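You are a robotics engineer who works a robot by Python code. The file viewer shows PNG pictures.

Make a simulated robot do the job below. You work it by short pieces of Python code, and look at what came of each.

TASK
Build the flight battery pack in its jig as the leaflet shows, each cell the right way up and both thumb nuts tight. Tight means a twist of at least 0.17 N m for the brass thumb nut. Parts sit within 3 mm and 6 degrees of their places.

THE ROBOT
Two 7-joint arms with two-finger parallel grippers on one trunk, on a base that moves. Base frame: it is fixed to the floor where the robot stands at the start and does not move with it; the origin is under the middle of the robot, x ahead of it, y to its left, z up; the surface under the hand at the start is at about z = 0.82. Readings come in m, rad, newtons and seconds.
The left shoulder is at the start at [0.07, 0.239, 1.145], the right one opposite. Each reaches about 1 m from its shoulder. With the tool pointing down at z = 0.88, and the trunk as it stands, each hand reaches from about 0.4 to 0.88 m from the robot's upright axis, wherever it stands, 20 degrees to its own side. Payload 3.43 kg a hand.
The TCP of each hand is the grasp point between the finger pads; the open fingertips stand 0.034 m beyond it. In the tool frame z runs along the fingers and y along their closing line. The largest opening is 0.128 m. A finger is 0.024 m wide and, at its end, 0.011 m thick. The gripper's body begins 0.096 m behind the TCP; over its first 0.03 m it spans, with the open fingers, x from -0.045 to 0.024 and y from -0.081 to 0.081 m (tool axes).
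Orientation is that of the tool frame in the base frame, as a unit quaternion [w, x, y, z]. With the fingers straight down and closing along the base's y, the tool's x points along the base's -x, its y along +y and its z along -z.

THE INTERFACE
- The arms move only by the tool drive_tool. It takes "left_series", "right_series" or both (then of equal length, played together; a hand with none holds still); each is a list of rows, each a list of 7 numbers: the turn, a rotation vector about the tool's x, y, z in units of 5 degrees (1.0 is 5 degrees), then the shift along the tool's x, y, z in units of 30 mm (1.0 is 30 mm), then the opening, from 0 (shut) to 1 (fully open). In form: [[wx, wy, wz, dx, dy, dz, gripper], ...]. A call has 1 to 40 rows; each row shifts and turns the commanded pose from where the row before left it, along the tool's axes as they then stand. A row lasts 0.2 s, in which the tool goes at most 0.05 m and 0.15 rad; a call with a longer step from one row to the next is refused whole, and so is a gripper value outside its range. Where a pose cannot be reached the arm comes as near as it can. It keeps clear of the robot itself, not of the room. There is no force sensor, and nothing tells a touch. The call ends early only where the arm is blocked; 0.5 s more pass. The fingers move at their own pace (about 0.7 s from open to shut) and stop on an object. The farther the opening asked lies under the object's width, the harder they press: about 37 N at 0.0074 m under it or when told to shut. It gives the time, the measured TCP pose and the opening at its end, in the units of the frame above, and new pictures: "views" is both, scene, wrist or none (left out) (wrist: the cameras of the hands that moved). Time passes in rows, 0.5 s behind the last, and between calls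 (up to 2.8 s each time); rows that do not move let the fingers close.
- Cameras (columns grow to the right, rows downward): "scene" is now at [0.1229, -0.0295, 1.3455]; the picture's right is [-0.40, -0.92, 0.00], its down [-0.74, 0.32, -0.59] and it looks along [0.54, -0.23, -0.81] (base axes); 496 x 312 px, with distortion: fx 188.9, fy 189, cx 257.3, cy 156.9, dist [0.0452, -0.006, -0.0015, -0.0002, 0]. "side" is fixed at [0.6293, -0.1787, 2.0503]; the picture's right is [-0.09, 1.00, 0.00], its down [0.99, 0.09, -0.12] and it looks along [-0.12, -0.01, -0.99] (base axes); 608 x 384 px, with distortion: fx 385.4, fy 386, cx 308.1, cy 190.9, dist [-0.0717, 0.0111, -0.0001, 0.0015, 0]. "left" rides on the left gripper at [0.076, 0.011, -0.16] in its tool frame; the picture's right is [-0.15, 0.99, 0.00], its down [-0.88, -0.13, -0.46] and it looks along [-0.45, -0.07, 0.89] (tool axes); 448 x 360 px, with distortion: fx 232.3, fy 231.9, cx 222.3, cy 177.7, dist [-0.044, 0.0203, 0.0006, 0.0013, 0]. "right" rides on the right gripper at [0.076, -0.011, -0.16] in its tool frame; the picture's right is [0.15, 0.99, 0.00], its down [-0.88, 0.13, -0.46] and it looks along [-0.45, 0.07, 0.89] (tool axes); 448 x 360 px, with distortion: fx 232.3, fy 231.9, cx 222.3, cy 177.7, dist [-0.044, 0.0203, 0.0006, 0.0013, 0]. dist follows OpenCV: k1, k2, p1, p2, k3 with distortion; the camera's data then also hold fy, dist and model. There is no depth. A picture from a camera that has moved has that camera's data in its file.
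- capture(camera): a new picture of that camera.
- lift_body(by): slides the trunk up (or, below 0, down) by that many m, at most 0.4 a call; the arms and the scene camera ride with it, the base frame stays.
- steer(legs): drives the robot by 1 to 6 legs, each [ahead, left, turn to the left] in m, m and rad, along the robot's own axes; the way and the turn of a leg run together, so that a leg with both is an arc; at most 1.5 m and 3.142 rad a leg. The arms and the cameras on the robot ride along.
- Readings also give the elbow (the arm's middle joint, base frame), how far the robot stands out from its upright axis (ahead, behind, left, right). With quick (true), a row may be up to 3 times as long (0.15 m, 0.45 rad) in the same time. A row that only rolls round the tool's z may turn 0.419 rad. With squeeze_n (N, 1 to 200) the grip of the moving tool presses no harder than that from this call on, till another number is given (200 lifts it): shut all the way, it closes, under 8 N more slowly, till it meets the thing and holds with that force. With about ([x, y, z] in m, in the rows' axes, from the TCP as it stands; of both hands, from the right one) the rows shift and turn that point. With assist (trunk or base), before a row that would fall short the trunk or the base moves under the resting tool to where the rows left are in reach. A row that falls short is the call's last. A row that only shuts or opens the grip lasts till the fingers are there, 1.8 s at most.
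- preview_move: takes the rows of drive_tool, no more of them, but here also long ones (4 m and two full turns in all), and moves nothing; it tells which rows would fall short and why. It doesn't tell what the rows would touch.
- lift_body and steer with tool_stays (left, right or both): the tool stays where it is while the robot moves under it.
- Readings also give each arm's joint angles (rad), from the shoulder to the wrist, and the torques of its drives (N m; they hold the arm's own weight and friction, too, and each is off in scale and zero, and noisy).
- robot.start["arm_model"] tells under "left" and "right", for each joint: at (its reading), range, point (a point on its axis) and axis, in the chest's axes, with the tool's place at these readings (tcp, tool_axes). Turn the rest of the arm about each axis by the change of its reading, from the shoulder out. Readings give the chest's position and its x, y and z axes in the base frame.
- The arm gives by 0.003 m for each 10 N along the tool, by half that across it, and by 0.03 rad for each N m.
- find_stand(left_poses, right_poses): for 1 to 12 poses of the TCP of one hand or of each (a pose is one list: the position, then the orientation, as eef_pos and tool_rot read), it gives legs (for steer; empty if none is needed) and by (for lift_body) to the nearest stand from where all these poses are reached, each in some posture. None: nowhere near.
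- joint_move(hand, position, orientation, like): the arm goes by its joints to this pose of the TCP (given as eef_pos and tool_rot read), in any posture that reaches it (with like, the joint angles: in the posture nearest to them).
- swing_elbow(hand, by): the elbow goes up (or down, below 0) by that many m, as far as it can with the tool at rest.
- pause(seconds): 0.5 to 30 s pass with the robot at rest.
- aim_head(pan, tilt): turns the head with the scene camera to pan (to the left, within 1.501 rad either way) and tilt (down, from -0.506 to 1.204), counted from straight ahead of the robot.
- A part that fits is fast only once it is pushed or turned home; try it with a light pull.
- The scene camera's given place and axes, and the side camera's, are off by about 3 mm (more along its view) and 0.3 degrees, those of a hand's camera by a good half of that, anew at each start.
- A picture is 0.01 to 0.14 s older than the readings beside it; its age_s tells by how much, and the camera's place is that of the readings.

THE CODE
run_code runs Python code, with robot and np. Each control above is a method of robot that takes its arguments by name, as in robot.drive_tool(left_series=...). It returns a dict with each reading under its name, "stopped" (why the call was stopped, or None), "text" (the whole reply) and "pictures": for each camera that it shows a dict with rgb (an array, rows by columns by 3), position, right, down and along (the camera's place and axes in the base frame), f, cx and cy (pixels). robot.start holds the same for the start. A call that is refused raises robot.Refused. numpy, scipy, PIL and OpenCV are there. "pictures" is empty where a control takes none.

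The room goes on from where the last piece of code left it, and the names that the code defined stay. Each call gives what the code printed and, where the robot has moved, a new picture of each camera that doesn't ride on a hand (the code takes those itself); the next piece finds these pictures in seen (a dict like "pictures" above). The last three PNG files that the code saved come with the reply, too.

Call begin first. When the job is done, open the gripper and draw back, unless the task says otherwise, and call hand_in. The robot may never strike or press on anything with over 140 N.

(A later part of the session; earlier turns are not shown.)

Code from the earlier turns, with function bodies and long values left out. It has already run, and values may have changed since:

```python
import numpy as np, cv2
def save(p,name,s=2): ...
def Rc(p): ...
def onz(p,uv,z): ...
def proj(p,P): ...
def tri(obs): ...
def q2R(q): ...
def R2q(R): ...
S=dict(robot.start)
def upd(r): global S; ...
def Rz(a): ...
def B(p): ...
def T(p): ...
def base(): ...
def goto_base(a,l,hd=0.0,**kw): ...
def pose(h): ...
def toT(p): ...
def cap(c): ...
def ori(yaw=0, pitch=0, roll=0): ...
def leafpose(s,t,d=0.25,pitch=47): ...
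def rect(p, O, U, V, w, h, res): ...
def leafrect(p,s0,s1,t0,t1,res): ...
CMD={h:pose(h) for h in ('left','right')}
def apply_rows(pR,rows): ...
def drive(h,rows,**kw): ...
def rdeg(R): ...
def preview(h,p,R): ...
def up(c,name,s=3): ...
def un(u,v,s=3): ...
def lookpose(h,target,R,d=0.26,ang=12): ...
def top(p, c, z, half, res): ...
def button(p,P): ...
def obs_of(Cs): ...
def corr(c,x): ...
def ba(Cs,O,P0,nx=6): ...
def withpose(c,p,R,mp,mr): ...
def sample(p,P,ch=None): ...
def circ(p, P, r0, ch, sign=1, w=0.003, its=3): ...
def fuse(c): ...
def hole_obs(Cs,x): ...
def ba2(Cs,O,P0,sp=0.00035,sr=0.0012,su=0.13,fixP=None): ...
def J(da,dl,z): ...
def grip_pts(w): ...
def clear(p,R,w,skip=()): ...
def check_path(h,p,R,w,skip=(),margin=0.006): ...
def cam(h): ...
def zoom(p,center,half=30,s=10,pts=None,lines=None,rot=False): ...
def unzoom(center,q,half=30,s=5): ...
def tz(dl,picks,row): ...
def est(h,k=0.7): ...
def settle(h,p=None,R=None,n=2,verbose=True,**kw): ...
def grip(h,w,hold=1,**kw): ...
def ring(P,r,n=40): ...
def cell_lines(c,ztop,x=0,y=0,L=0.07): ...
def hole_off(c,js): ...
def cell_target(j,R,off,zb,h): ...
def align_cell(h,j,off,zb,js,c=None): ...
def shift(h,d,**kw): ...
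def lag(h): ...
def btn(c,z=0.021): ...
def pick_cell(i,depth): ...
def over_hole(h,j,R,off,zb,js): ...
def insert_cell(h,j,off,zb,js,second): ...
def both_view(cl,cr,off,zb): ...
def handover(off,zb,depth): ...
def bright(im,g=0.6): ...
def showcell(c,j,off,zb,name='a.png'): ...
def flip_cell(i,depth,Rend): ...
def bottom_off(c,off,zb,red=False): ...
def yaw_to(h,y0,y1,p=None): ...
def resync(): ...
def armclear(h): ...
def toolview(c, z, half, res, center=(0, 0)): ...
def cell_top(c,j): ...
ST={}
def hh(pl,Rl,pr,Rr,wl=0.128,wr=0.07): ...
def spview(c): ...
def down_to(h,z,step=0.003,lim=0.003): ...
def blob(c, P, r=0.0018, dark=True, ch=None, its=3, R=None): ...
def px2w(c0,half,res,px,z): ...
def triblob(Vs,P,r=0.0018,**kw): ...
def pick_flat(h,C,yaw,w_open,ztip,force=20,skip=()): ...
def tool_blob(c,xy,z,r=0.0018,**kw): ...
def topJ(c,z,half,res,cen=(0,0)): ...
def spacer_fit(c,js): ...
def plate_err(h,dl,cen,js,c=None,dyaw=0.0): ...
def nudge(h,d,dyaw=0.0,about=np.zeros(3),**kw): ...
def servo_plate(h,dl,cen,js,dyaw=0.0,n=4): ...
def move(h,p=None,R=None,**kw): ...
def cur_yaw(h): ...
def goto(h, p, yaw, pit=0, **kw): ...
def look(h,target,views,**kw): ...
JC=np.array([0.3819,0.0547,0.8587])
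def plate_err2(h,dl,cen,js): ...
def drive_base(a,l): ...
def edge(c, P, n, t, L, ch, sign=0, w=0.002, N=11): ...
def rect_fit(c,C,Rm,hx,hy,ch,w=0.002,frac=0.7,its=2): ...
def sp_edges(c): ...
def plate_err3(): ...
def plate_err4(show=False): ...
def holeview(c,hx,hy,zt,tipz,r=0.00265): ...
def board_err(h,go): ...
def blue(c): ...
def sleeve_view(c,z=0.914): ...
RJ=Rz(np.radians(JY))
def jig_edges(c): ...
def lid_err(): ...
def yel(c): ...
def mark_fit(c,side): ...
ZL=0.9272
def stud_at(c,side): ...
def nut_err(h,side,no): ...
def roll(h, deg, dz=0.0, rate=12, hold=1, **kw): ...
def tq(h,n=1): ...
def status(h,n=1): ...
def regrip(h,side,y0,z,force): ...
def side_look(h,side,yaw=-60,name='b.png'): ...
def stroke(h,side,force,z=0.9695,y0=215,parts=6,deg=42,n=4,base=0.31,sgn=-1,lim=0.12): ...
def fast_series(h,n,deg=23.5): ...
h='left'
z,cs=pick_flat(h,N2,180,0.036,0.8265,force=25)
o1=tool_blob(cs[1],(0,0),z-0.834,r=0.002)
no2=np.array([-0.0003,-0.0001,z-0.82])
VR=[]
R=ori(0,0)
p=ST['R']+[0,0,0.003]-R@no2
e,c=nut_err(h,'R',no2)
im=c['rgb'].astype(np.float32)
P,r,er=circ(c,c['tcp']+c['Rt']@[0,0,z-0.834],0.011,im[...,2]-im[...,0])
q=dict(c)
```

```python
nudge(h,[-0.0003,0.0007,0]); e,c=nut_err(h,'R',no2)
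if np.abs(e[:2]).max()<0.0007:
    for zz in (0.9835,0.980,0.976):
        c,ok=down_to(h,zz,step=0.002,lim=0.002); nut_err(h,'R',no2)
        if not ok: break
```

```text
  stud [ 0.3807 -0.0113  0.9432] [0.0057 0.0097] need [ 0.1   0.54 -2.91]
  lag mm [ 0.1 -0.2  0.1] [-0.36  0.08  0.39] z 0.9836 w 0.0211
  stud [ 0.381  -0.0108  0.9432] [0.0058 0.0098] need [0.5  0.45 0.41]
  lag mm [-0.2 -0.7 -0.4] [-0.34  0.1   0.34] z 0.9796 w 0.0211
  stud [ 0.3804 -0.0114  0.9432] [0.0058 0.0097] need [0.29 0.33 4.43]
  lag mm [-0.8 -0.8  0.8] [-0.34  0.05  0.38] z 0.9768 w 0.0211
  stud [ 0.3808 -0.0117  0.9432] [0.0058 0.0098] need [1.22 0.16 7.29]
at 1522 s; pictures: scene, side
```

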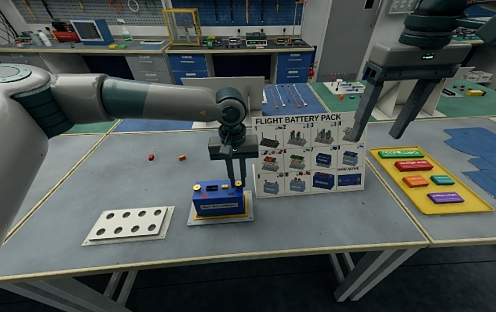

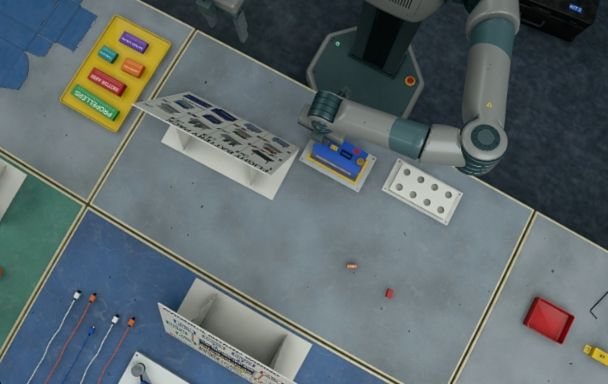

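```python
def nut_circ(c,zt):
    im=c['rgb'].astype(np.float32)
    P,r,er=circ(c,c['tcp']+c['Rt']@[0,0,zt],0.011,im[...,2]-im[...,0]); o=c['Rt'].T@(P-c['tcp']); print('  rim',np.round(o*1000,2),round(r,4),'hole',np.round(tool_blob(c,(0,0),zt,r=0.002)*1000,2)); return o
zt=no2[2]-0.014
o=nut_circ(c,zt); c1=c
if abs(o[0])<0.001:
    nudge(h,[0.0005,0.0002,0])
    for zz in (0.973,0.970):
        c,ok=down_to(h,zz,step=0.002,lim=0.002); nut_err(h,'R',no2); nut_circ(c,zt)
        if not ok: break
save(np.hstack([zoom(dict(q,rgb=bright(q['rgb'],0.7)),proj(q,q['tcp']+q['Rt']@[0,0,zt]),35,8) for q in (c1,c)]),'a.png',1)
```

```text
rim [-0.36 -0.06 26.85] 0.011 hole [-0.55 -0.   26.85]
  lag mm [-0.4 -0.7  0.8] [-0.33  0.12  0.33] z 0.9738 w 0.0211
  stud [ 0.3807 -0.0111  0.9432] [0.0058 0.0098] need [ 0.25  0.37 10.24]
  rim [-0.34 -0.01 26.85] 0.0109 hole [-1.17 -0.22 26.85]
  lag mm [-0.7 -0.4  1.9] [-0.29  0.04  0.26] z 0.9719 w 0.0211
  stud [ 0.3807 -0.011   0.9432] [0.0058 0.0098] need [ 0.46  0.15 12.2 ]
  rim [-0.35 -0.02 26.85] 0.0109 hole [-0.58 -0.   26.85]
at 1524 s; pictures: scene, side, a.png
```

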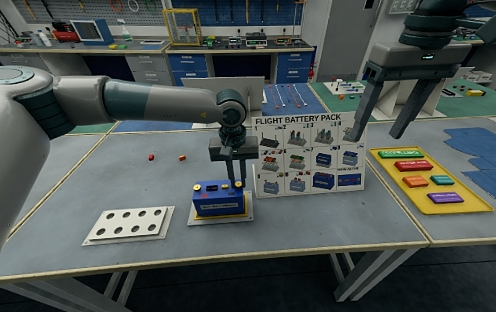

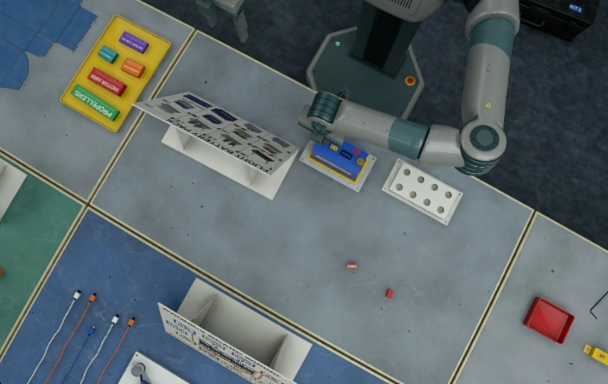

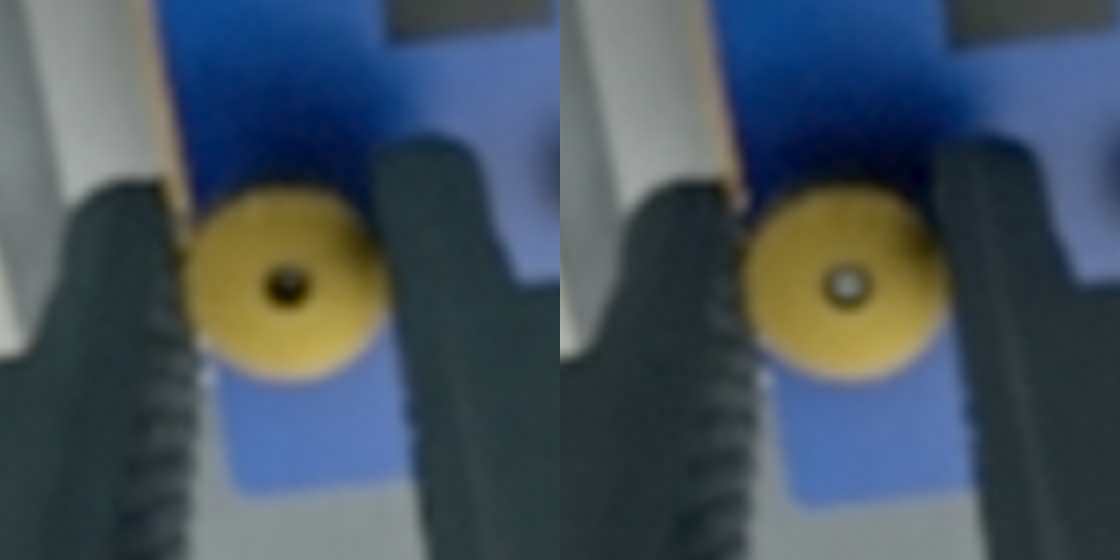

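```python
def nut_top(c):
    # height of the nut's top from the rim's apparent offset along tool x (nut centred on the stud)
    X,_=stud_at(c,'R') if -60<cur_yaw(h)<40 else (ST['R'],0)
    im=c['rgb'].astype(np.float32); P,r,er=circ(c,np.r_[X[:2],0.9425],0.011,im[...,2]-im[...,0])
    d=P-c['position'] if False else P-c['C'] if 'C' in c else None
    return P,X
print([k for k in c.keys()])
roll(h,45,rate=8,hold=1); status(h)
ST['R']=np.array([0.3807,-0.0113,0.9432])
imgs=[]
for k in range(3):
    c=regrip(h,'R',215,0.9705-0.0003*k,22)
    shift(h,[0,0,-0.001])
    roll(h,256,rate=12,hold=1); c=status(h,2)
    imgs.append(zoom(dict(c,rgb=bright(c['rgb'],0.7)),proj(c,ST['R']),28,7))
save(np.hstack(imgs),'a.png',1)
```

```text
['position', 'right', 'down', 'along', 'f', 'cx', 'cy', 'fy', 'dist', 'model', 'age_s', 'rgb', 'tcp', 'Rt', 'w', 'hand']
  yaw -45 j7 -2.47 z 0.9720 lag [-0.1 -0.2  2. ] [-0.17  0.13  0.14] tq [0.26] 0.26 w 0.0211
left width 0.0302
left width 0.0213
  yaw 215 j7 2.02 z 0.9703 lag [-0.2 -0.3 -0.2] [-0.   -0.23  0.2 ] tq [0.4] 0.4 w 0.0213
   nut in hand [-1.3 -0.5 27.3]
  yaw -41 j7 -2.40 z 0.9694 lag [ 0.5 -0.1 -0.1] [-0.37 -0.24 -0.2 ] tq [0.27, 0.43] 0.35 w 0.0213
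left width 0.0301
left width 0.0209
  yaw 215 j7 2.02 z 0.9715 lag [1.  0.4 1.3] [ 0.09 -0.16  0.2 ] tq [0.34] 0.34 w 0.0209
   nut in hand [-1.9 -0.6 28.5]
  yaw -41 j7 -2.40 z 0.9710 lag [0.6 0.4 1.8] [-0.33 -0.14 -0.11] tq [0.34, 0.33] 0.335 w 0.0209
left width 0.0297
left width 0.021
  yaw 215 j7 2.00 z 0.9695 lag [ 0.8  0.6 -0.4] [ 0.02  0.01 -0.02] tq [0.43] 0.43 w 0.021
   nut in hand [-2.1 -0.3 26.5]
  yaw -41 j7 -2.41 z 0.9691 lag [0.5 0.8 0.2] [-0.3   0.01 -0.24] tq [0.27, 0.3] 0.285 w 0.021
at 1569 s; pictures: scene, side, a.png
```

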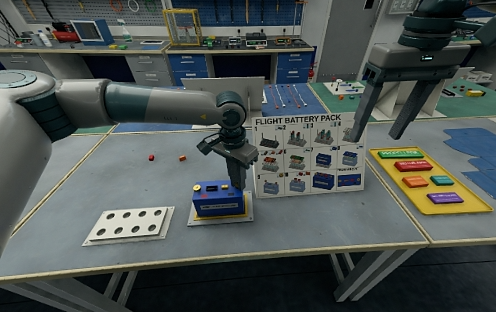

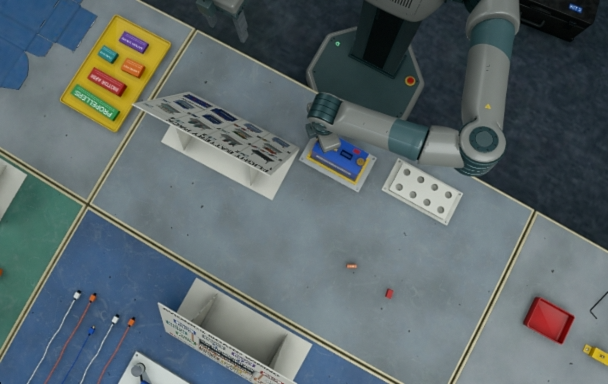

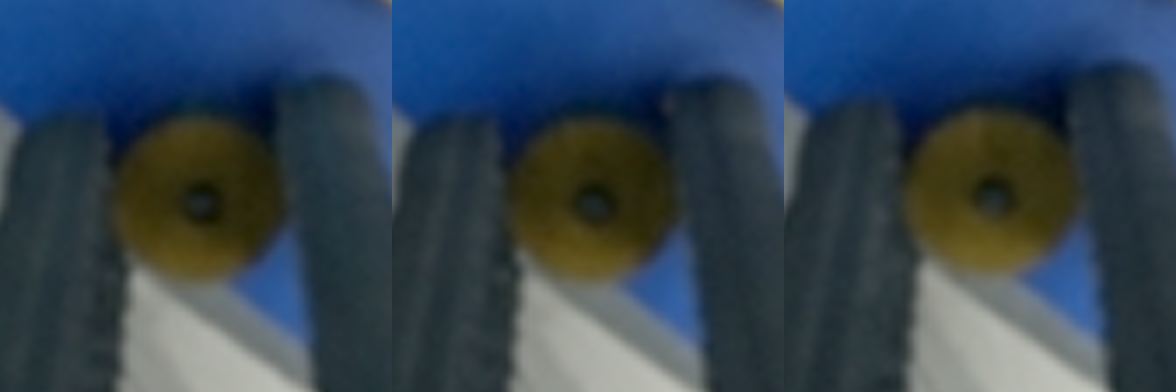

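```python
imgs=[]
for k in range(3):
    c=regrip(h,'R',215,0.9695,22)
    shift(h,[0,0,-0.0007])
    roll(h,256,rate=12,hold=0); c=status(h,2)
    imgs.append(zoom(dict(c,rgb=bright(c['rgb'],0.7)),proj(c,ST['R']),28,7))
save(np.hstack(imgs),'a.png',1)
def side_look2(h,side,yaw,pit=50,d=0.25,name='b.png'):
    X=ST[side]*[1,1,0]+[0,0,0.932]
    grip(h,0.030,hold=1); shift(h,[0,0,0.04]); grip(h,0.128)
    goto(h,None,yaw,0)
    R=ori(yaw,pit); move(h,lookpose(h,X,R,d,ang=10),R,hold=3,quiet=True); c=cam(h)
    L=[ring(X*[1,1,0]+[0,0,z],r) for z,r in ((0.9408,0.011),(0.9268,0.008))]
    q=dict(c); q['rgb']=bright(c['rgb'],0.7)
    save(np.hstack([zoom(q,proj(q,X),22,14,rot=True,lines=L),zoom(q,proj(q,X),22,14,rot=True)]),name,1); return c
```

```text
left width 0.0301
left width 0.0209
  yaw 215 j7 2.00 z 0.9699 lag [1.5 0.2 0.4] [-0.15 -0.22 -0.13] tq [0.39] 0.39 w 0.0209
   nut in hand [-1.3 -0.5 26.9]
  yaw -41 j7 -2.40 z 0.9686 lag [ 1.3  0.1 -0.2] [-0.18 -0.26 -0.21] tq [0.23, 0.35] 0.29 w 0.0209
left width 0.0297
left width 0.0204
  yaw 215 j7 1.99 z 0.9695 lag [ 1.  -0.3  0. ] [-0.   -0.13  0.22] tq [0.41] 0.41 w 0.0204
   nut in hand [-1.1 -0.8 26.5]
  yaw -41 j7 -2.41 z 0.9686 lag [-0.1 -0.2 -0.2] [0.2  0.29 0.05] tq [0.25, 0.28] 0.265 w 0.0204
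left width 0.03
left width 0.0212
  yaw 215 j7 1.98 z 0.9690 lag [ 2.2  1.  -0.5] [-0.17  0.08  0.13] tq [0.44] 0.44 w 0.0212
   nut in hand [-3.3 -5.3 26. ]
  yaw -41 j7 -2.40 z 0.9683 lag [ 0.3  0.  -0.5] [ 0.02 -0.39 -0.12] tq [0.1, 0.26] 0.18 w 0.0212
at 1611 s; pictures: scene, side, a.png
```

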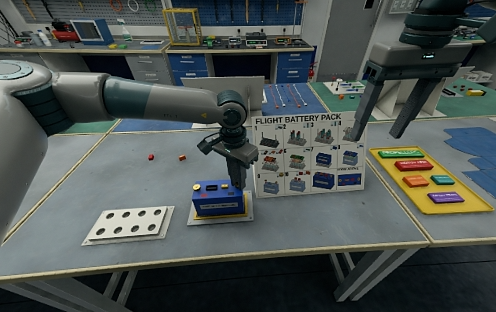

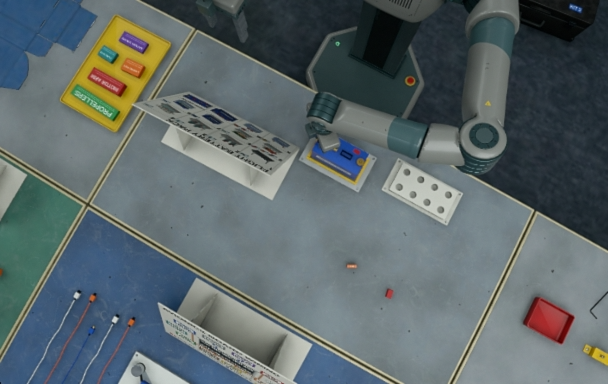

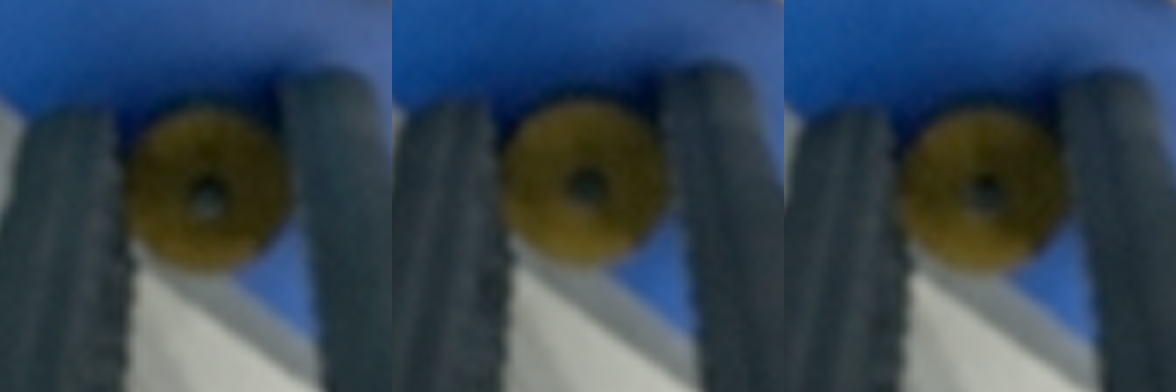

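```python
for k in range(2):
    c=regrip(h,'R',215,0.9688,200)
    V=fast_series(h,10)
    c=status(h)
c=side_look2(h,'R',-20,50)
```

```text
left width 0.0302
left width 0.0207
  yaw 215 j7 1.98 z 0.9693 lag [ 0.6 -0.1  0.5] [0.09 0.03 0.23] tq [0.34] 0.34 w 0.0207
   nut in hand [ 0.8 -0.3 26.3]
  first [ 0.18  0.14  0.06  0.2   0.03  0.18  0.15  0.09 -0.01  0.22] 0.124 later 0.199 j7 still to go [0.003 0.003 0.005 0.003 0.007 0.004 0.006 0.005 0.006 0.003] yaw lag 0.65
  yaw -20 j7 -2.03 z 0.9691 lag [-1.3  0.5  0.3] [-0.25  0.02  0.27] tq [0.17] 0.17 w 0.0206
left width 0.0294
left width 0.0211
  yaw 215 j7 1.96 z 0.9691 lag [-0.5  0.1  0.3] [-0.15  0.21  0.08] tq [0.46] 0.46 w 0.0211
   nut in hand [-0.8 -0.6 26.1]
  first [ 0.11  0.11  0.15 -0.03  0.12  0.17  0.06  0.13  0.09  0.22] 0.113 later 0.19 j7 still to go [0.005 0.004 0.003 0.004 0.007 0.006 0.006 0.003 0.005 0.002] yaw lag 0.44
  yaw -20 j7 -2.04 z 0.9686 lag [-0.4  0.3 -0.2] [-0.22  0.05  0.19] tq [0.23] 0.23 w 0.0208
left width 0.0301
left width 0.1278
at 1660 s; pictures: scene, side, b.png
```

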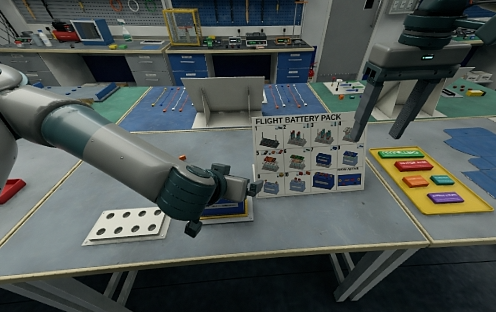

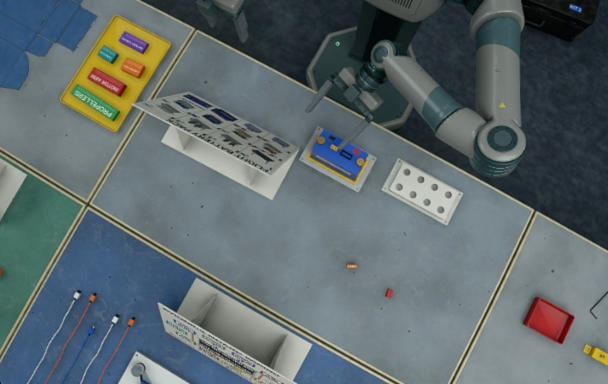

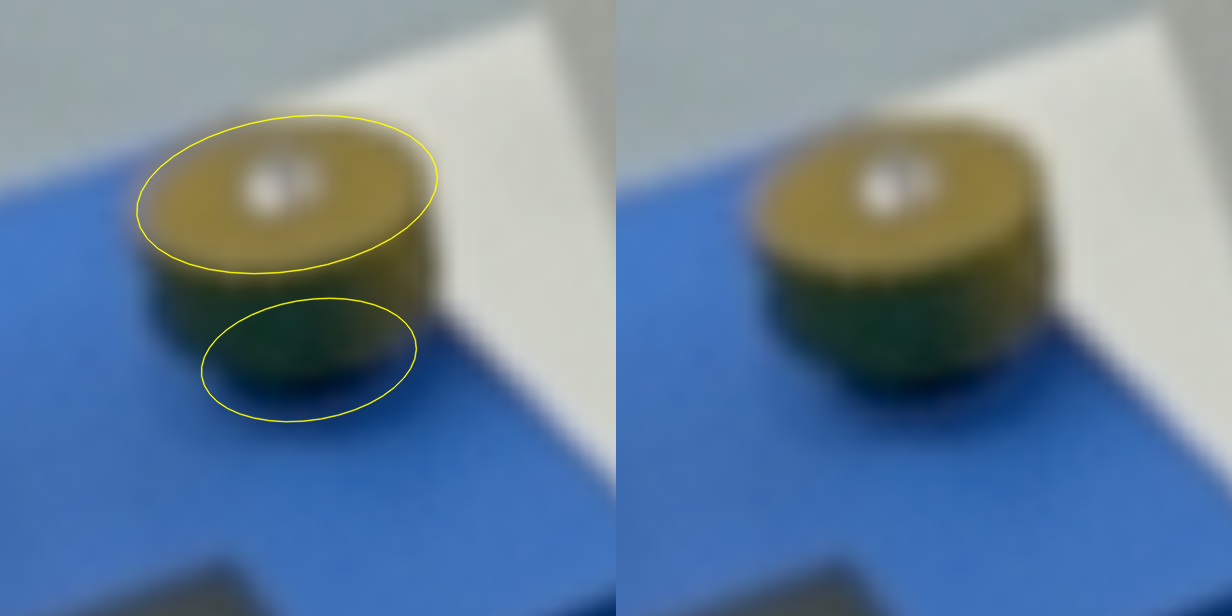

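```python
X=ST['R']
move(h,[X[0],X[1],1.03],ori(0,0),quiet=True)
goto(h,[X[0],X[1],1.00],90,0,g=0.030/0.128)
settle(h,[X[0],X[1],0.975],ori(90,0),n=2,skip='all',verbose=False); shift(h,[0,0,-0.003]); c0=lag(h)
grip(h,0,hold=3,squeeze_n=200); c=lag(h)
t0=np.array(S['left_joint torques']); print(t0)
for i in range(7):
    shift(h,[0,0,-0.002],step=0.002); c=lag(h); print('   cmd',CMD[h][0][2].round(4),np.round(np.array(S['left_joint torques'])-t0,2))
    if c['tcp'][2]<0.9640: break
upd(robot.pause(seconds=2)); c=lag(h); print(np.round(np.array(S['left_joint torques'])-t0,2))
```

```text
lag mm [ 1.2  0.2 -1.3] [0.1  0.05 0.1 ] z 0.9707 w 0.0302
left width 0.0203
  lag mm [ 0.8  0.1 -1.4] [0.11 0.08 0.18] z 0.9706 w 0.0203
[28.65  1.22  5.73  0.21 -0.38 -0.19  0.36]
  lag mm [0.8 0.1 0.6] [0.11 0.08 0.17] z 0.9706 w 0.0203
   cmd 0.97 [-3.   -0.3  -0.39  1.27  0.03 -0.18  0.07]
  lag mm [0.9 0.1 2.6] [0.14 0.   0.18] z 0.9706 w 0.0203
   cmd 0.968 [-4.88 -1.18 -0.63  0.05 -0.13 -0.67 -0.05]
  lag mm [0.5 0.9 4.8] [0.22 0.02 0.21] z 0.9708 w 0.0203
   cmd 0.966 [-6.41 -2.19 -2.06  0.3  -0.18 -0.9   0.04]
  lag mm [0.5 0.8 6.8] [0.23 0.   0.21] z 0.9708 w 0.0203
   cmd 0.964 [-7.82 -1.82 -2.73  1.24 -0.04 -0.71 -0.08]
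  lag mm [0.2 0.8 8.7] [ 0.06 -0.08  0.1 ] z 0.9707 w 0.0203
   cmd 0.962 [-11.88  -2.2   -5.57   1.55  -0.17  -0.96   0.02]
  lag mm [ 0.1 -0.5  8.6] [ 0.19 -0.17  0.14] z 0.9686 w 0.0204
   cmd 0.96 [-11.42  -4.28  -4.97   1.81  -0.36  -1.17   0.1 ]
  lag mm [0.  0.6 8.7] [ 0.11 -0.05  0.09] z 0.9667 w 0.0203
   cmd 0.958 [-12.11  -2.95  -5.71   2.54  -0.53  -1.07   0.06]
  lag mm [0.1 0.5 8.3] [ 0.1  -0.06  0.11] z 0.9663 w 0.0203
[-11.06  -2.21  -4.98   2.13  -0.3   -0.85  -0.05]
at 1676 s; pictures: scene, side
```

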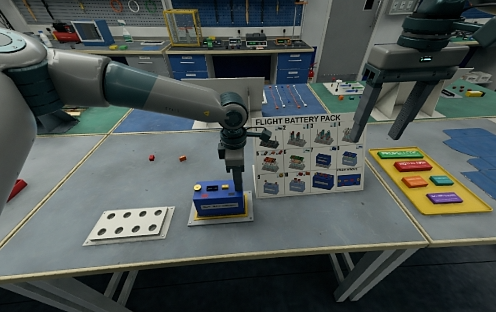

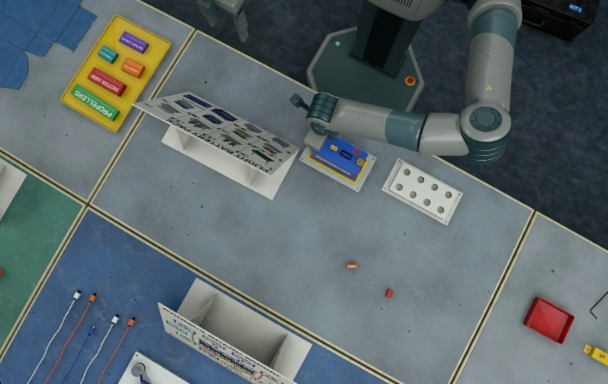

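```python
shift(h,[0,0,0.9665-CMD[h][0][2]],step=0.003); lag(h)
roll(h,47,rate=12,hold=1); status(h)
grip(h,0.030,hold=1); shift(h,[0,0,0.03]); 
goto(h,[0.42,0.08,1.07],0,0,g=0.7)
drive_base(-0.08,0.05)
FU=np.array([0.664,0.24,0.83]); CP=np.array([0.684,0.383,0.83])
VF=look(h,FU,[(0,0,0.25),(0,40,0.24),(90,40,0.24)])
save(np.hstack([zoom(dict(q,rgb=bright(q['rgb'],0.8)),proj(q,FU),32,7,rot=True) for q in VF]),'a.png',1)
```

```text
lag mm [ 0.1  0.6 -0.1] [ 0.11 -0.14  0.11] z 0.9664 w 0.0203
  yaw 43 j7 -0.95 z 0.9666 lag [1.2 0.1 0.1] [-0.32 -0.09  0.6 ] tq [0.2] 0.2 w 0.0203
left width 0.0294
base [-0.0784  0.0516 -0.2361]
at 1691 s; pictures: scene, side, a.png
```

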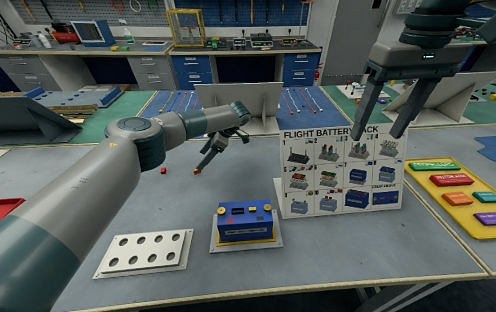

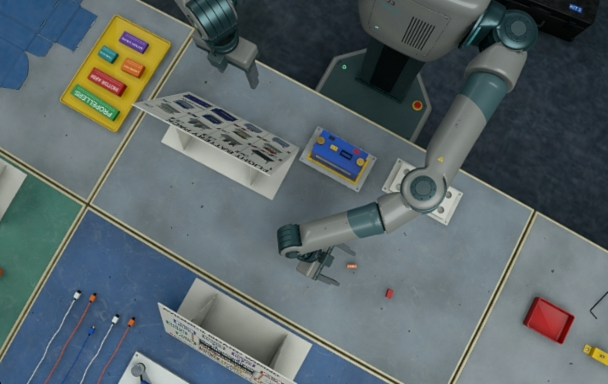

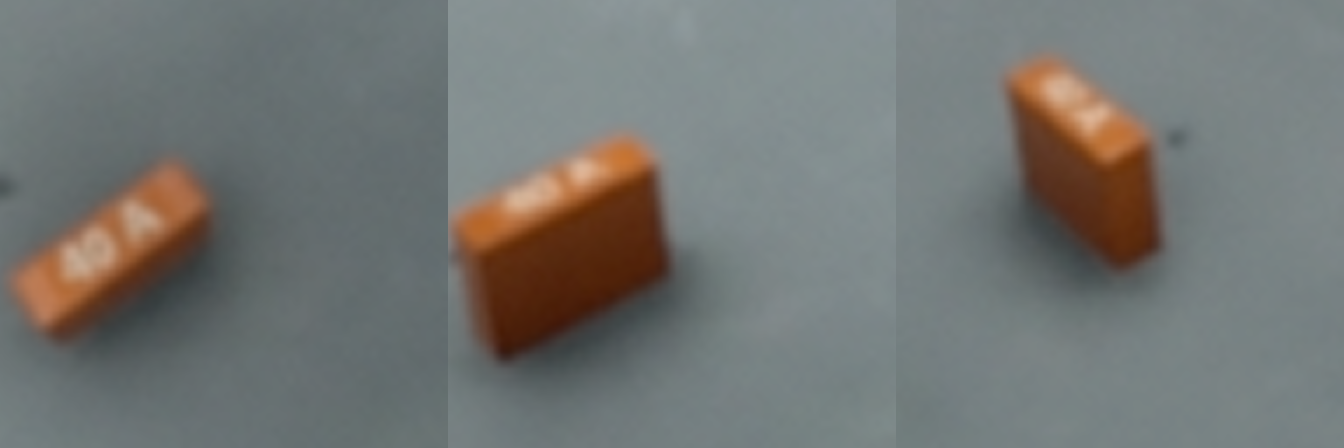

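```python
VC=look(h,CP,[(90,35,0.24),(0,40,0.24),(0,0,0.25)])
save(np.hstack([zoom(dict(q,rgb=bright(q['rgb'],0.8)),proj(q,CP),32,7,rot=True) for q in VC]),'b.png',1)
```

```text
at 1699 s; pictures: scene, side, b.png
```

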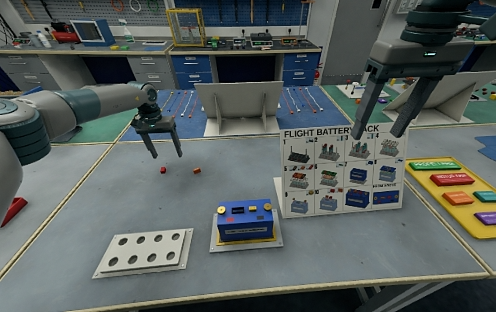

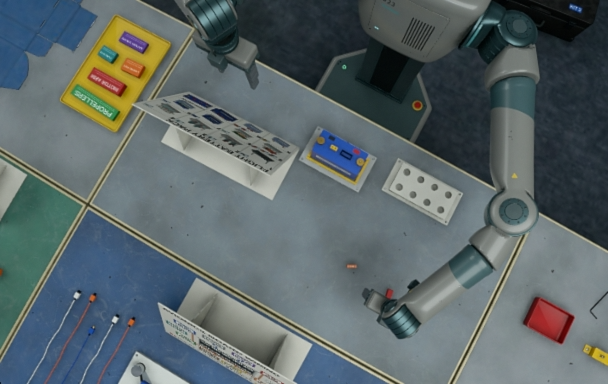

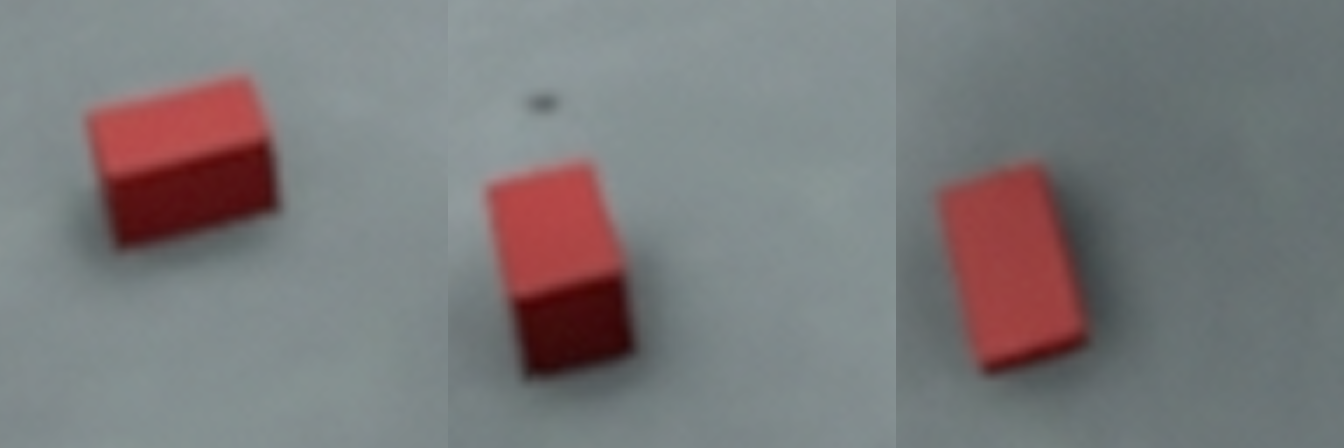

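```python
def unz(c,P,q): return unzoom(proj(c,P),(447-q[0],447-q[1]),32,7)
def corners(Vs,P,Q):
    out=[]
    for k in range(len(Q[0])):
        X,e=tri([(v,unz(v,P,q[k])) for v,q in zip(Vs,Q) if q[k] is not None]); print(X,np.round(np.array(e)*1000,1)); out.append(X)
    return np.array(out)
KF=corners(VF,FU,[[(12,280),(172,157),(208,200),(50,328),None],[(5,215),(180,132),(210,158),(25,250),(222,272)],[(153,55),(255,135),(214,163),(108,78),(225,270)]])
KC=corners(VC,CP,[[(248,73),(270,135),(106,177),(86,112),(118,250)],[(38,185),(143,160),(178,265),(67,295),(187,353)],[(41,190),(143,160),(192,325),(84,360),None]])
for K in (KF,KC):
    print(K[:4].mean(0),[np.linalg.norm(K[i]-K[(i+1)%4]).round(4) for i in range(4)],[np.degrees(np.arctan2(*(K[(i+1)%4]-K[i])[1::-1])).round(1) for i in range(4)])
```

```text
[0.6575 0.269  0.8412] [0.6 0.5 0.1]
[0.6712 0.2447 0.8409] [0.8 0.7 0.3]
[0.6648 0.2406 0.8401] [0.4 0.4 0.2]
[0.6503 0.2653 0.8405] [0.3 0.4 0.1]
[0.6642 0.2408 0.8208] [0. 0.]
[0.6911 0.4083 0.8352] [0.1 0.1 0. ]
[0.693  0.393  0.8354] [0.4 0.1 0.2]
[0.6687 0.3891 0.8355] [0.3 0.3 0.2]
[0.6661 0.4042 0.8355] [0.3 0.1 0.3]
[0.6683 0.3898 0.8206] [0.2 0.2]
[0.6609 0.2549 0.8407] [np.float64(0.028), np.float64(0.0077), np.float64(0.0286), np.float64(0.0081)] [np.float64(-60.4), np.float64(-147.8), np.float64(120.4), np.float64(27.2)]
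[0.6797 0.3987 0.8354] [np.float64(0.0154), np.float64(0.0246), np.float64(0.0153), np.float64(0.0253)] [np.float64(-82.9), np.float64(-170.7), np.float64(99.7), np.float64(9.5)]
at 1699 s; pictures: none, as the robot has not moved
```

```python
def redch(c): 
    im=c['rgb'].astype(np.float32); return im[...,0]-im[...,2]
for v in (VF[0],):
    print(rect_fit(v,[0.6609,0.2549,0.841],Rz(np.radians(120)),0.0145,0.0042,redch(v),its=3))
for v in (VC[2],):
    print(rect_fit(v,[0.6797,0.3987,0.835],Rz(np.radians(9)),0.013,0.008,redch(v),its=3))
move(h,[0.55,0.25,1.05],quiet=True)
HP=J(0,0,0.932)
VH=look(h,HP,[(90,0,0.235),(90,35,0.235),(180,25,0.235),(250,25,0.235)])
save(np.vstack([topJ(dict(v,rgb=bright(v['rgb'],0.65)),0.935,(0.018,0.05),0.0001) for v in VH]),'a.png',1)
```

```text
Traceback (most recent call last):
  File "code67", line 17, in rect_fit
    a=edge(c,C+ex*hx,ex,ey,hy*frac,ch,w=w); b=edge(c,C-ex*hx,ex,ey,hy*frac,ch,w=w); d=edge(c,C+ey*hy,ey,ex,hx*frac,ch,w=w); e=edge(c,C-ey*hy,ey,ex,hx*frac,ch,w=w)
  File "code67", line 7, in edge
    v=sample(c,np.array(P)+ss[:,None,None]*t+rs[None,:,None]*n,ch); g=ndi.gaussian_filter1d(v,2,axis=1,order=1,mode='nearest')
  File "code18", line 3, in sample
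    uv=proj(p,np.asarray(P).reshape(-1,3)).astype(np.float32)
       ~~~~^^^^^^^^^^^^^^^^^^^^^^^^^^^^^^^
  File "code2", line 20, in proj
    uv,_=cv2.projectPoints(X.reshape(-1,1,3),np.zeros(3),np.zeros(3),K(p),np.array(p['dist'],float))
                                                                     ~^^^
TypeError: 'numpy.ndarray' object is not callable
at 1699 s; pictures: none, as the robot has not moved
```

```python
def K(p): return np.array([[p['f'],0,p['cx']],[0,p.get('fy',p['f']),p['cy']],[0,0,1.0]])
print(proj(VF[0],KF[0]),unz(VF[0],FU,(12,280)))
for v in (VF[0],):
    print(rect_fit(v,[0.6609,0.2549,0.841],Rz(np.radians(120)),0.0145,0.0042,redch(v),its=3))
for v in (VC[2],):
    print(rect_fit(v,[0.6797,0.3987,0.835],Rz(np.radians(9)),0.013,0.008,redch(v),its=3))
move(h,[0.55,0.25,1.05],quiet=True)
HP=J(0,0,0.932)
VH=look(h,HP,[(90,0,0.235),(180,15,0.235),(0,15,0.235)])
save(np.vstack([topJ(dict(v,rgb=bright(v['rgb'],0.65)),0.935,(0.018,0.05),0.0001) for v in VH]),'a.png',1)
```

```text
[259.1088 105.5029] [259.7143 105.4286]
(array([0.6605, 0.2553, 0.841 ]), np.float64(0.014500315826533121), np.float64(0.00501769108765262), np.float64(-2.6348979256055642))
(array([0.6791, 0.3988, 0.835 ]), np.float64(0.013305640015070147), np.float64(0.008044100651653311), np.float64(-0.5347075947430896))
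at 1714 s; pictures: scene, side, a.png
```

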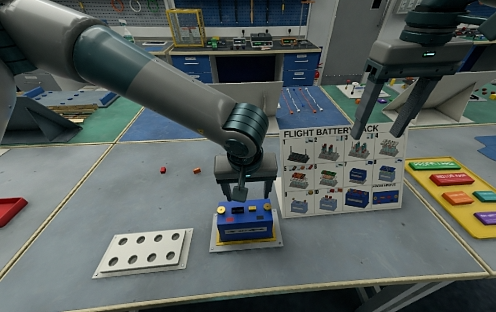

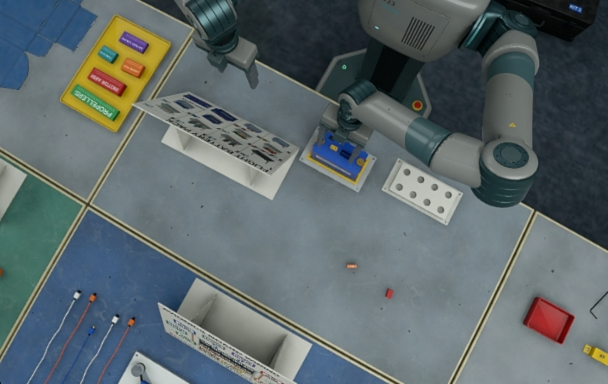

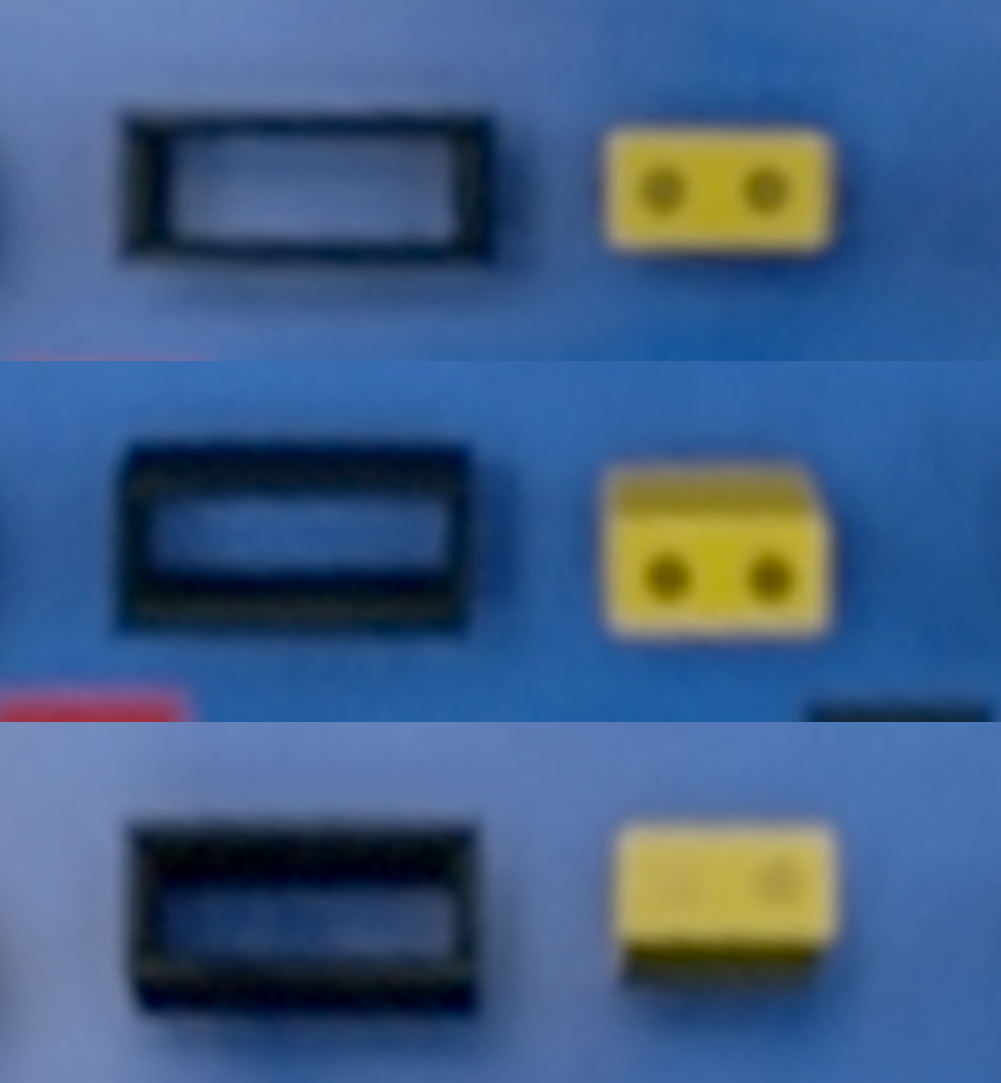

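```python
def JL(P): return np.round(RJ.T@(np.array(P)-np.r_[JC[:2],0])*1000,2)
for v in VH:
    im=v['rgb'].astype(np.float32); print('view')
    for s in 'LR': 
        C,hx,hy=mark_fit(v,s); print('  mark',s,JL(onz(v,proj(v,C),ZL)))
    for dl in (-0.0165,-0.0268):
        P,kk=blob(v,J(-0.0009,dl,0.9395),0.002,ch=im[...,1]); print('  pin',JL(P),kk)
    ex,ey=RJ[:,0],RJ[:,1]
    C=J(-0.0007,0.020,0.937)
    print('  holder edges far/near/left/right',[np.round(np.array(edge(v,C+n*d,n,t,L,im[...,2],w=0.0015)[:2])*[1000,57.3],2) for n,d,t,L in ((ex,0.0075,ey,0.012),(-ex,0.0075,ey,0.012),(ey,0.0175,ex,0.004),(-ey,0.0175,ex,0.004))])
    C=J(-0.0009,-0.022,0.9395)
    print('  conn edges',[np.round(np.array(edge(v,C+n*d,n,t,L,im[...,0]+im[...,1]-im[...,2],w=0.0015)[:2])*[1000,57.3],2) for n,d,t,L in ((ex,0.006,ey,0.008),(-ex,0.006,ey,0.008),(ey,0.011,ex,0.004),(-ey,0.011,ex,0.004))])
print(ZL)
```

```text
view
  mark L [-25.79  42.2  927.2 ]
  mark R [-26.1  -41.99 927.2 ]
  pin [ -1.02 -16.95 939.5 ] 56.96199
  pin [ -1.02 -26.96 939.5 ] 59.960316
  holder edges far/near/left/right [array([0.02, 0.03]), array([ 0.37, -0.93]), array([-0.12, -1.03]), array([-1.17, -0.61])]
  conn edges [array([-0.38,  0.55]), array([-0.38, -0.29]), array([-0.53,  0.24]), array([0.06, 1.13])]
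view
  mark L [-26.15  42.97 927.2 ]
  mark R [-26.42 -41.4  927.2 ]
  pin [ -1.26 -16.39 939.5 ] 81.71672
  pin [ -1.39 -26.43 939.5 ] 84.03844
  holder edges far/near/left/right [array([-1.01, -0.16]), array([ 0.3 , -0.31]), array([ 0.62, -0.35]), array([-0.09,  1.47])]
  conn edges [array([-0.35, -0.2 ]), array([-0.28,  0.17]), array([0.42, 2.04]), array([-0.82, -0.25])]
view
  mark L [-24.96  41.84 927.2 ]
  mark R [-25.24 -42.18 927.2 ]
  pin [ -9.01 -16.84 939.5 ] 8.97575
  pin [ -0.46 -27.23 939.5 ] 25.339615
  holder edges far/near/left/right [array([0.11, 0.54]), array([-0.86,  0.05]), array([-0.35, -0.74]), array([ 0.53, -0.97])]
  conn edges [array([-0.15,  0.4 ]), array([-0.63, -0.06]), array([-0.42, -1.02]), array([-0.33, -0.15])]
0.9272
at 1714 s; pictures: none, as the robot has not moved
```

```python
FU=np.array([0.6607,0.2551,0.841])
move(h,[0.52,0.18,1.03],ori(0,0),quiet=True)
goto(h,[FU[0],FU[1],0.93],119,0,g=0.028/0.128)
c=settle(h,[FU[0],FU[1],0.883],ori(119,0),n=2,skip=('table',),step=0.015)
C,hx,hy,t=rect_fit(c,FU,Rz(np.radians(119+90-90)),0.0145,0.0042,redch(c),its=3); print(C,hx,hy,t)
def box_lines(C,Rm,hx,hy,hz=0):
    P=np.array([C+Rm@[sx*hx,sy*hy,0] for sx,sy in ((1,1),(1,-1),(-1,-1),(-1,1),(1,1))]); L=[P]
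    if hz: L.append(P-Rm[:,2]*hz)
    return L
q=dict(c,rgb=bright(c['rgb'],0.7))
save(np.hstack([zoom(q,proj(q,FU),35,8,lines=box_lines(FU,Rz(np.radians(119)),0.0145,0.0042,0.021)),zoom(q,proj(q,FU),35,8)]),'a.png',1)
```

```text
left off [ 0.2  0.2 -1.5] [ 0.01  0.18 -0.03]
  left off [-0.3  0.2 -0.8] [ 0.   -0.21  0.05]
  left now [0.6606 0.2554 0.8822] [-0.1  0.3 -0.8] [-0.01 -0.27  0.06] w 0.0287
[0.6615 0.2537 0.841 ] 0.015304967106798462 0.004695082828266715 -0.7419884846412564
at 1722 s; pictures: scene, side, a.png
```

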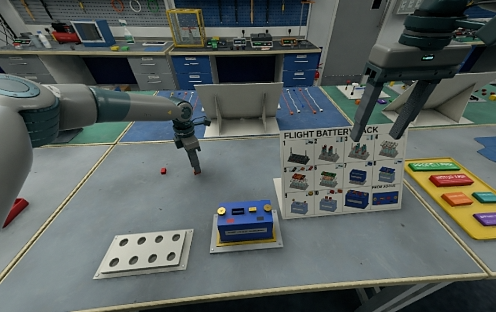

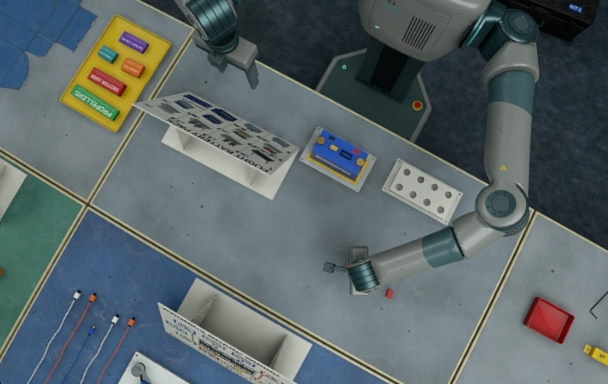

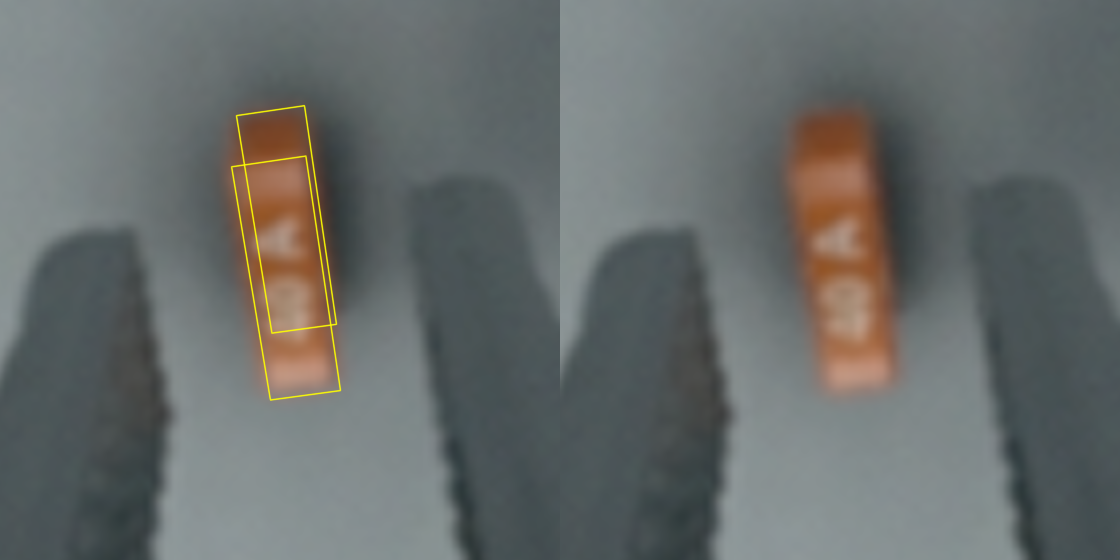

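```python
FU=np.array([0.6611,0.2549,0.8405]); Rg=ori(118.5,0)
settle(h,[FU[0],FU[1],0.872],Rg,n=1,skip=('table',),step=0.006,verbose=False)
c0=settle(h,[FU[0],FU[1],0.8660],Rg,n=1,skip=('table',),step=0.004)
grip(h,0,hold=3,squeeze_n=25); c1=lag(h)
zf=(c0['tcp'][2]+c1['tcp'][2]+CMD[h][0][2])/3; print(zf)
shift(h,[0,0,0.012],step=0.004); shift(h,[0,0,0.05]); c2=cam(h)
def inhand(c,C,hx,hy,hz,s=8,g=0.7):
    q=dict(c,rgb=bright(c['rgb'],g)); W=c['tcp']+c['Rt']@C
    return zoom(q,proj(q,W),30,s,lines=box_lines(W,c['Rt']@np.diag([1,-1,-1]),hx,hy,hz))
save(np.hstack([inhand(q,[0,0,zf-0.8405],0.0145,0.0043,0.0205) for q in (c0,c1,c2)]),'a.png',1)
```

```text
left off [ 0.6 -1.3 -1.1] [ 0.   -0.15  0.02]
  left now [0.6617 0.2552 0.8664] [0.6 0.3 0.4] [0.07 0.32 0.06] w 0.0287
left width 0.0079
  lag mm [-0.3  1.7  2.1] [0.22 0.33 0.05] z 0.8681 w 0.0079
0.8668297548806855
at 1730 s; pictures: scene, side, a.png
```

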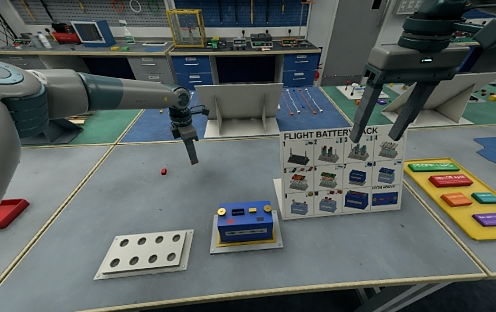

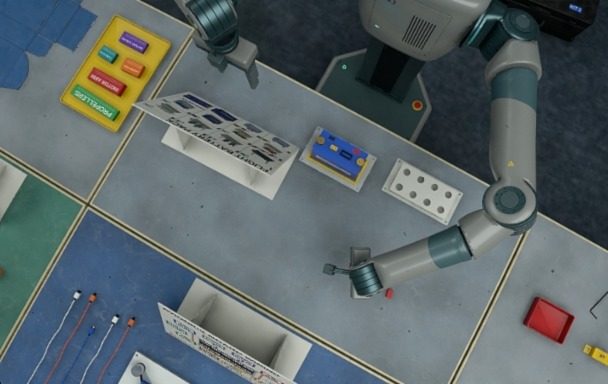

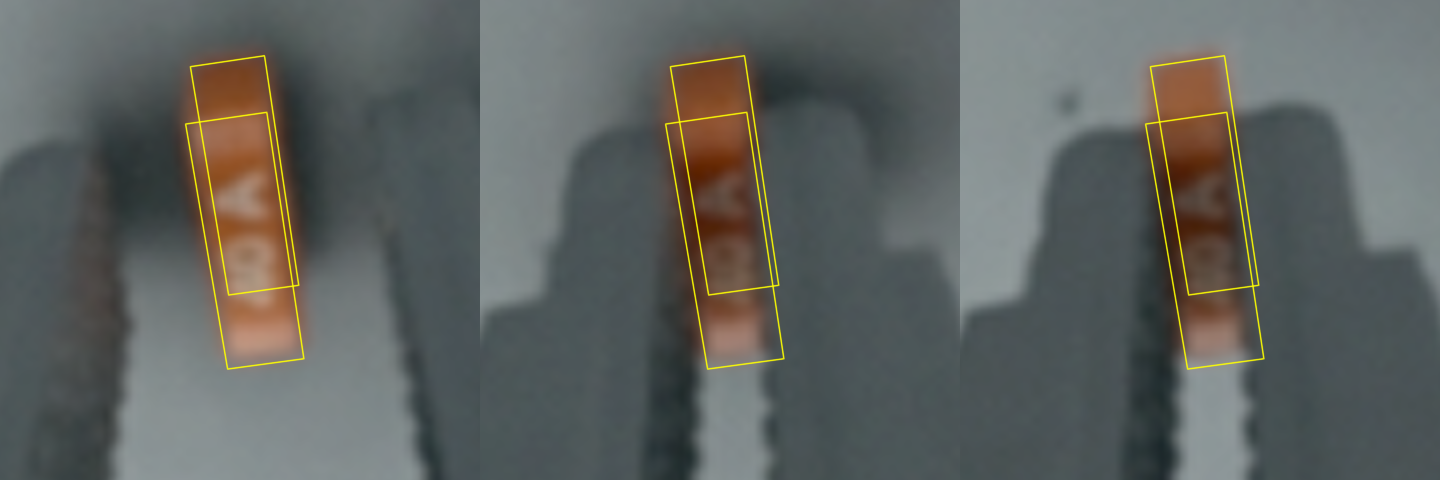

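```python
def fuse_in(c,zb,H=0.0205,hl=0.0145):
    ex,ey=c['Rt'][:,0],c['Rt'][:,1]; ch=redch(c); W=lambda x,y,z:c['tcp']+c['Rt']@[x,y,z]
    a=edge(c,W(hl+0.0008,0,zb),ex,ey,0.0025,ch,sign=-1,w=0.002); b=edge(c,W(-hl+0.0008,0,zb-H),ex,ey,0.002,ch,sign=1,w=0.002)
    d=edge(c,W(hl,0.0043,zb-0.006),ey,c['Rt'][:,2],0.004,ch,sign=-1,w=0.002); e=edge(c,W(hl,-0.0043,zb-0.006),ey,c['Rt'][:,2],0.004,ch,sign=1,w=0.002)
    print('  near bottom x %.2f far top x %.2f  sides y %.2f %.2f'%((hl+0.0008+a[0])*1000,(-hl+0.0008+b[0])*1000,(0.0043+d[0])*1000,(-0.0043+e[0])*1000))
    return np.array([0.0008+(a[0]+b[0])/2,(d[0]+e[0])/2,zb])
zb=zf-0.82
for q in (c0,c1,c2): fo=fuse_in(q,zb); print(fo)
move(h,[0.64,0.24,1.02],quiet=True)
YP=89.6
goto(h,[0.42,0.08,1.02],YP,0)
HO=J(-0.0009,0.0202,0.937); R=ori(YP,0)
c=settle(h,HO+[0,0,0.004]-R@fo,R,n=2,skip=('studL','studR','spacer'),step=0.012)
def lid_mid(c):
    out=[]
    for s in 'LR':
        C,hx,hy=mark_fit(c,s); C=onz(c,proj(c,C),ZL); out.append(C); print('  mark',s,JL(C),np.round([hx*1000,hy*1000],2))
    return out
M=lid_mid(c); fuse_in(c,zb)
q=dict(c,rgb=bright(c['rgb'],0.7)); W=c['tcp']+c['Rt']@fo
save(zoom(q,proj(q,HO),70,7,lines=box_lines(HO,RJ,0.0075,0.0175)+box_lines(HO,RJ,0.005,0.015)+box_lines(W,c['Rt'],0.0145,0.0043)),'a.png',1)
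```

```text
near bottom x 14.93 far top x -13.61  sides y 4.72 -4.29
[0.0007 0.0002 0.0468]
  near bottom x 14.91 far top x -13.41  sides y 4.52 -4.47
[0.0008 0.     0.0468]
  near bottom x 14.94 far top x -13.27  sides y 4.24 -4.33
[ 0.0008 -0.      0.0468]
  left off [-0.7 -1.8  2.2] [ 0.14  0.01 -0.06]
  left off [1.7 0.6 0.9] [ 0.14  0.13 -0.06]
  left now [0.3823 0.0775 0.9876] [ 1.2  1.7 -0.2] [ 0.08  0.08 -0.09] w 0.0079
  mark L [-26.54  42.06 927.2 ] [ 4.51 10.16]
  mark R [-25.24 -41.74 927.2 ] [5.72 9.73]
  near bottom x 15.56 far top x -13.48  sides y 3.62 -5.26
at 1737 s; pictures: scene, side, a.png
```

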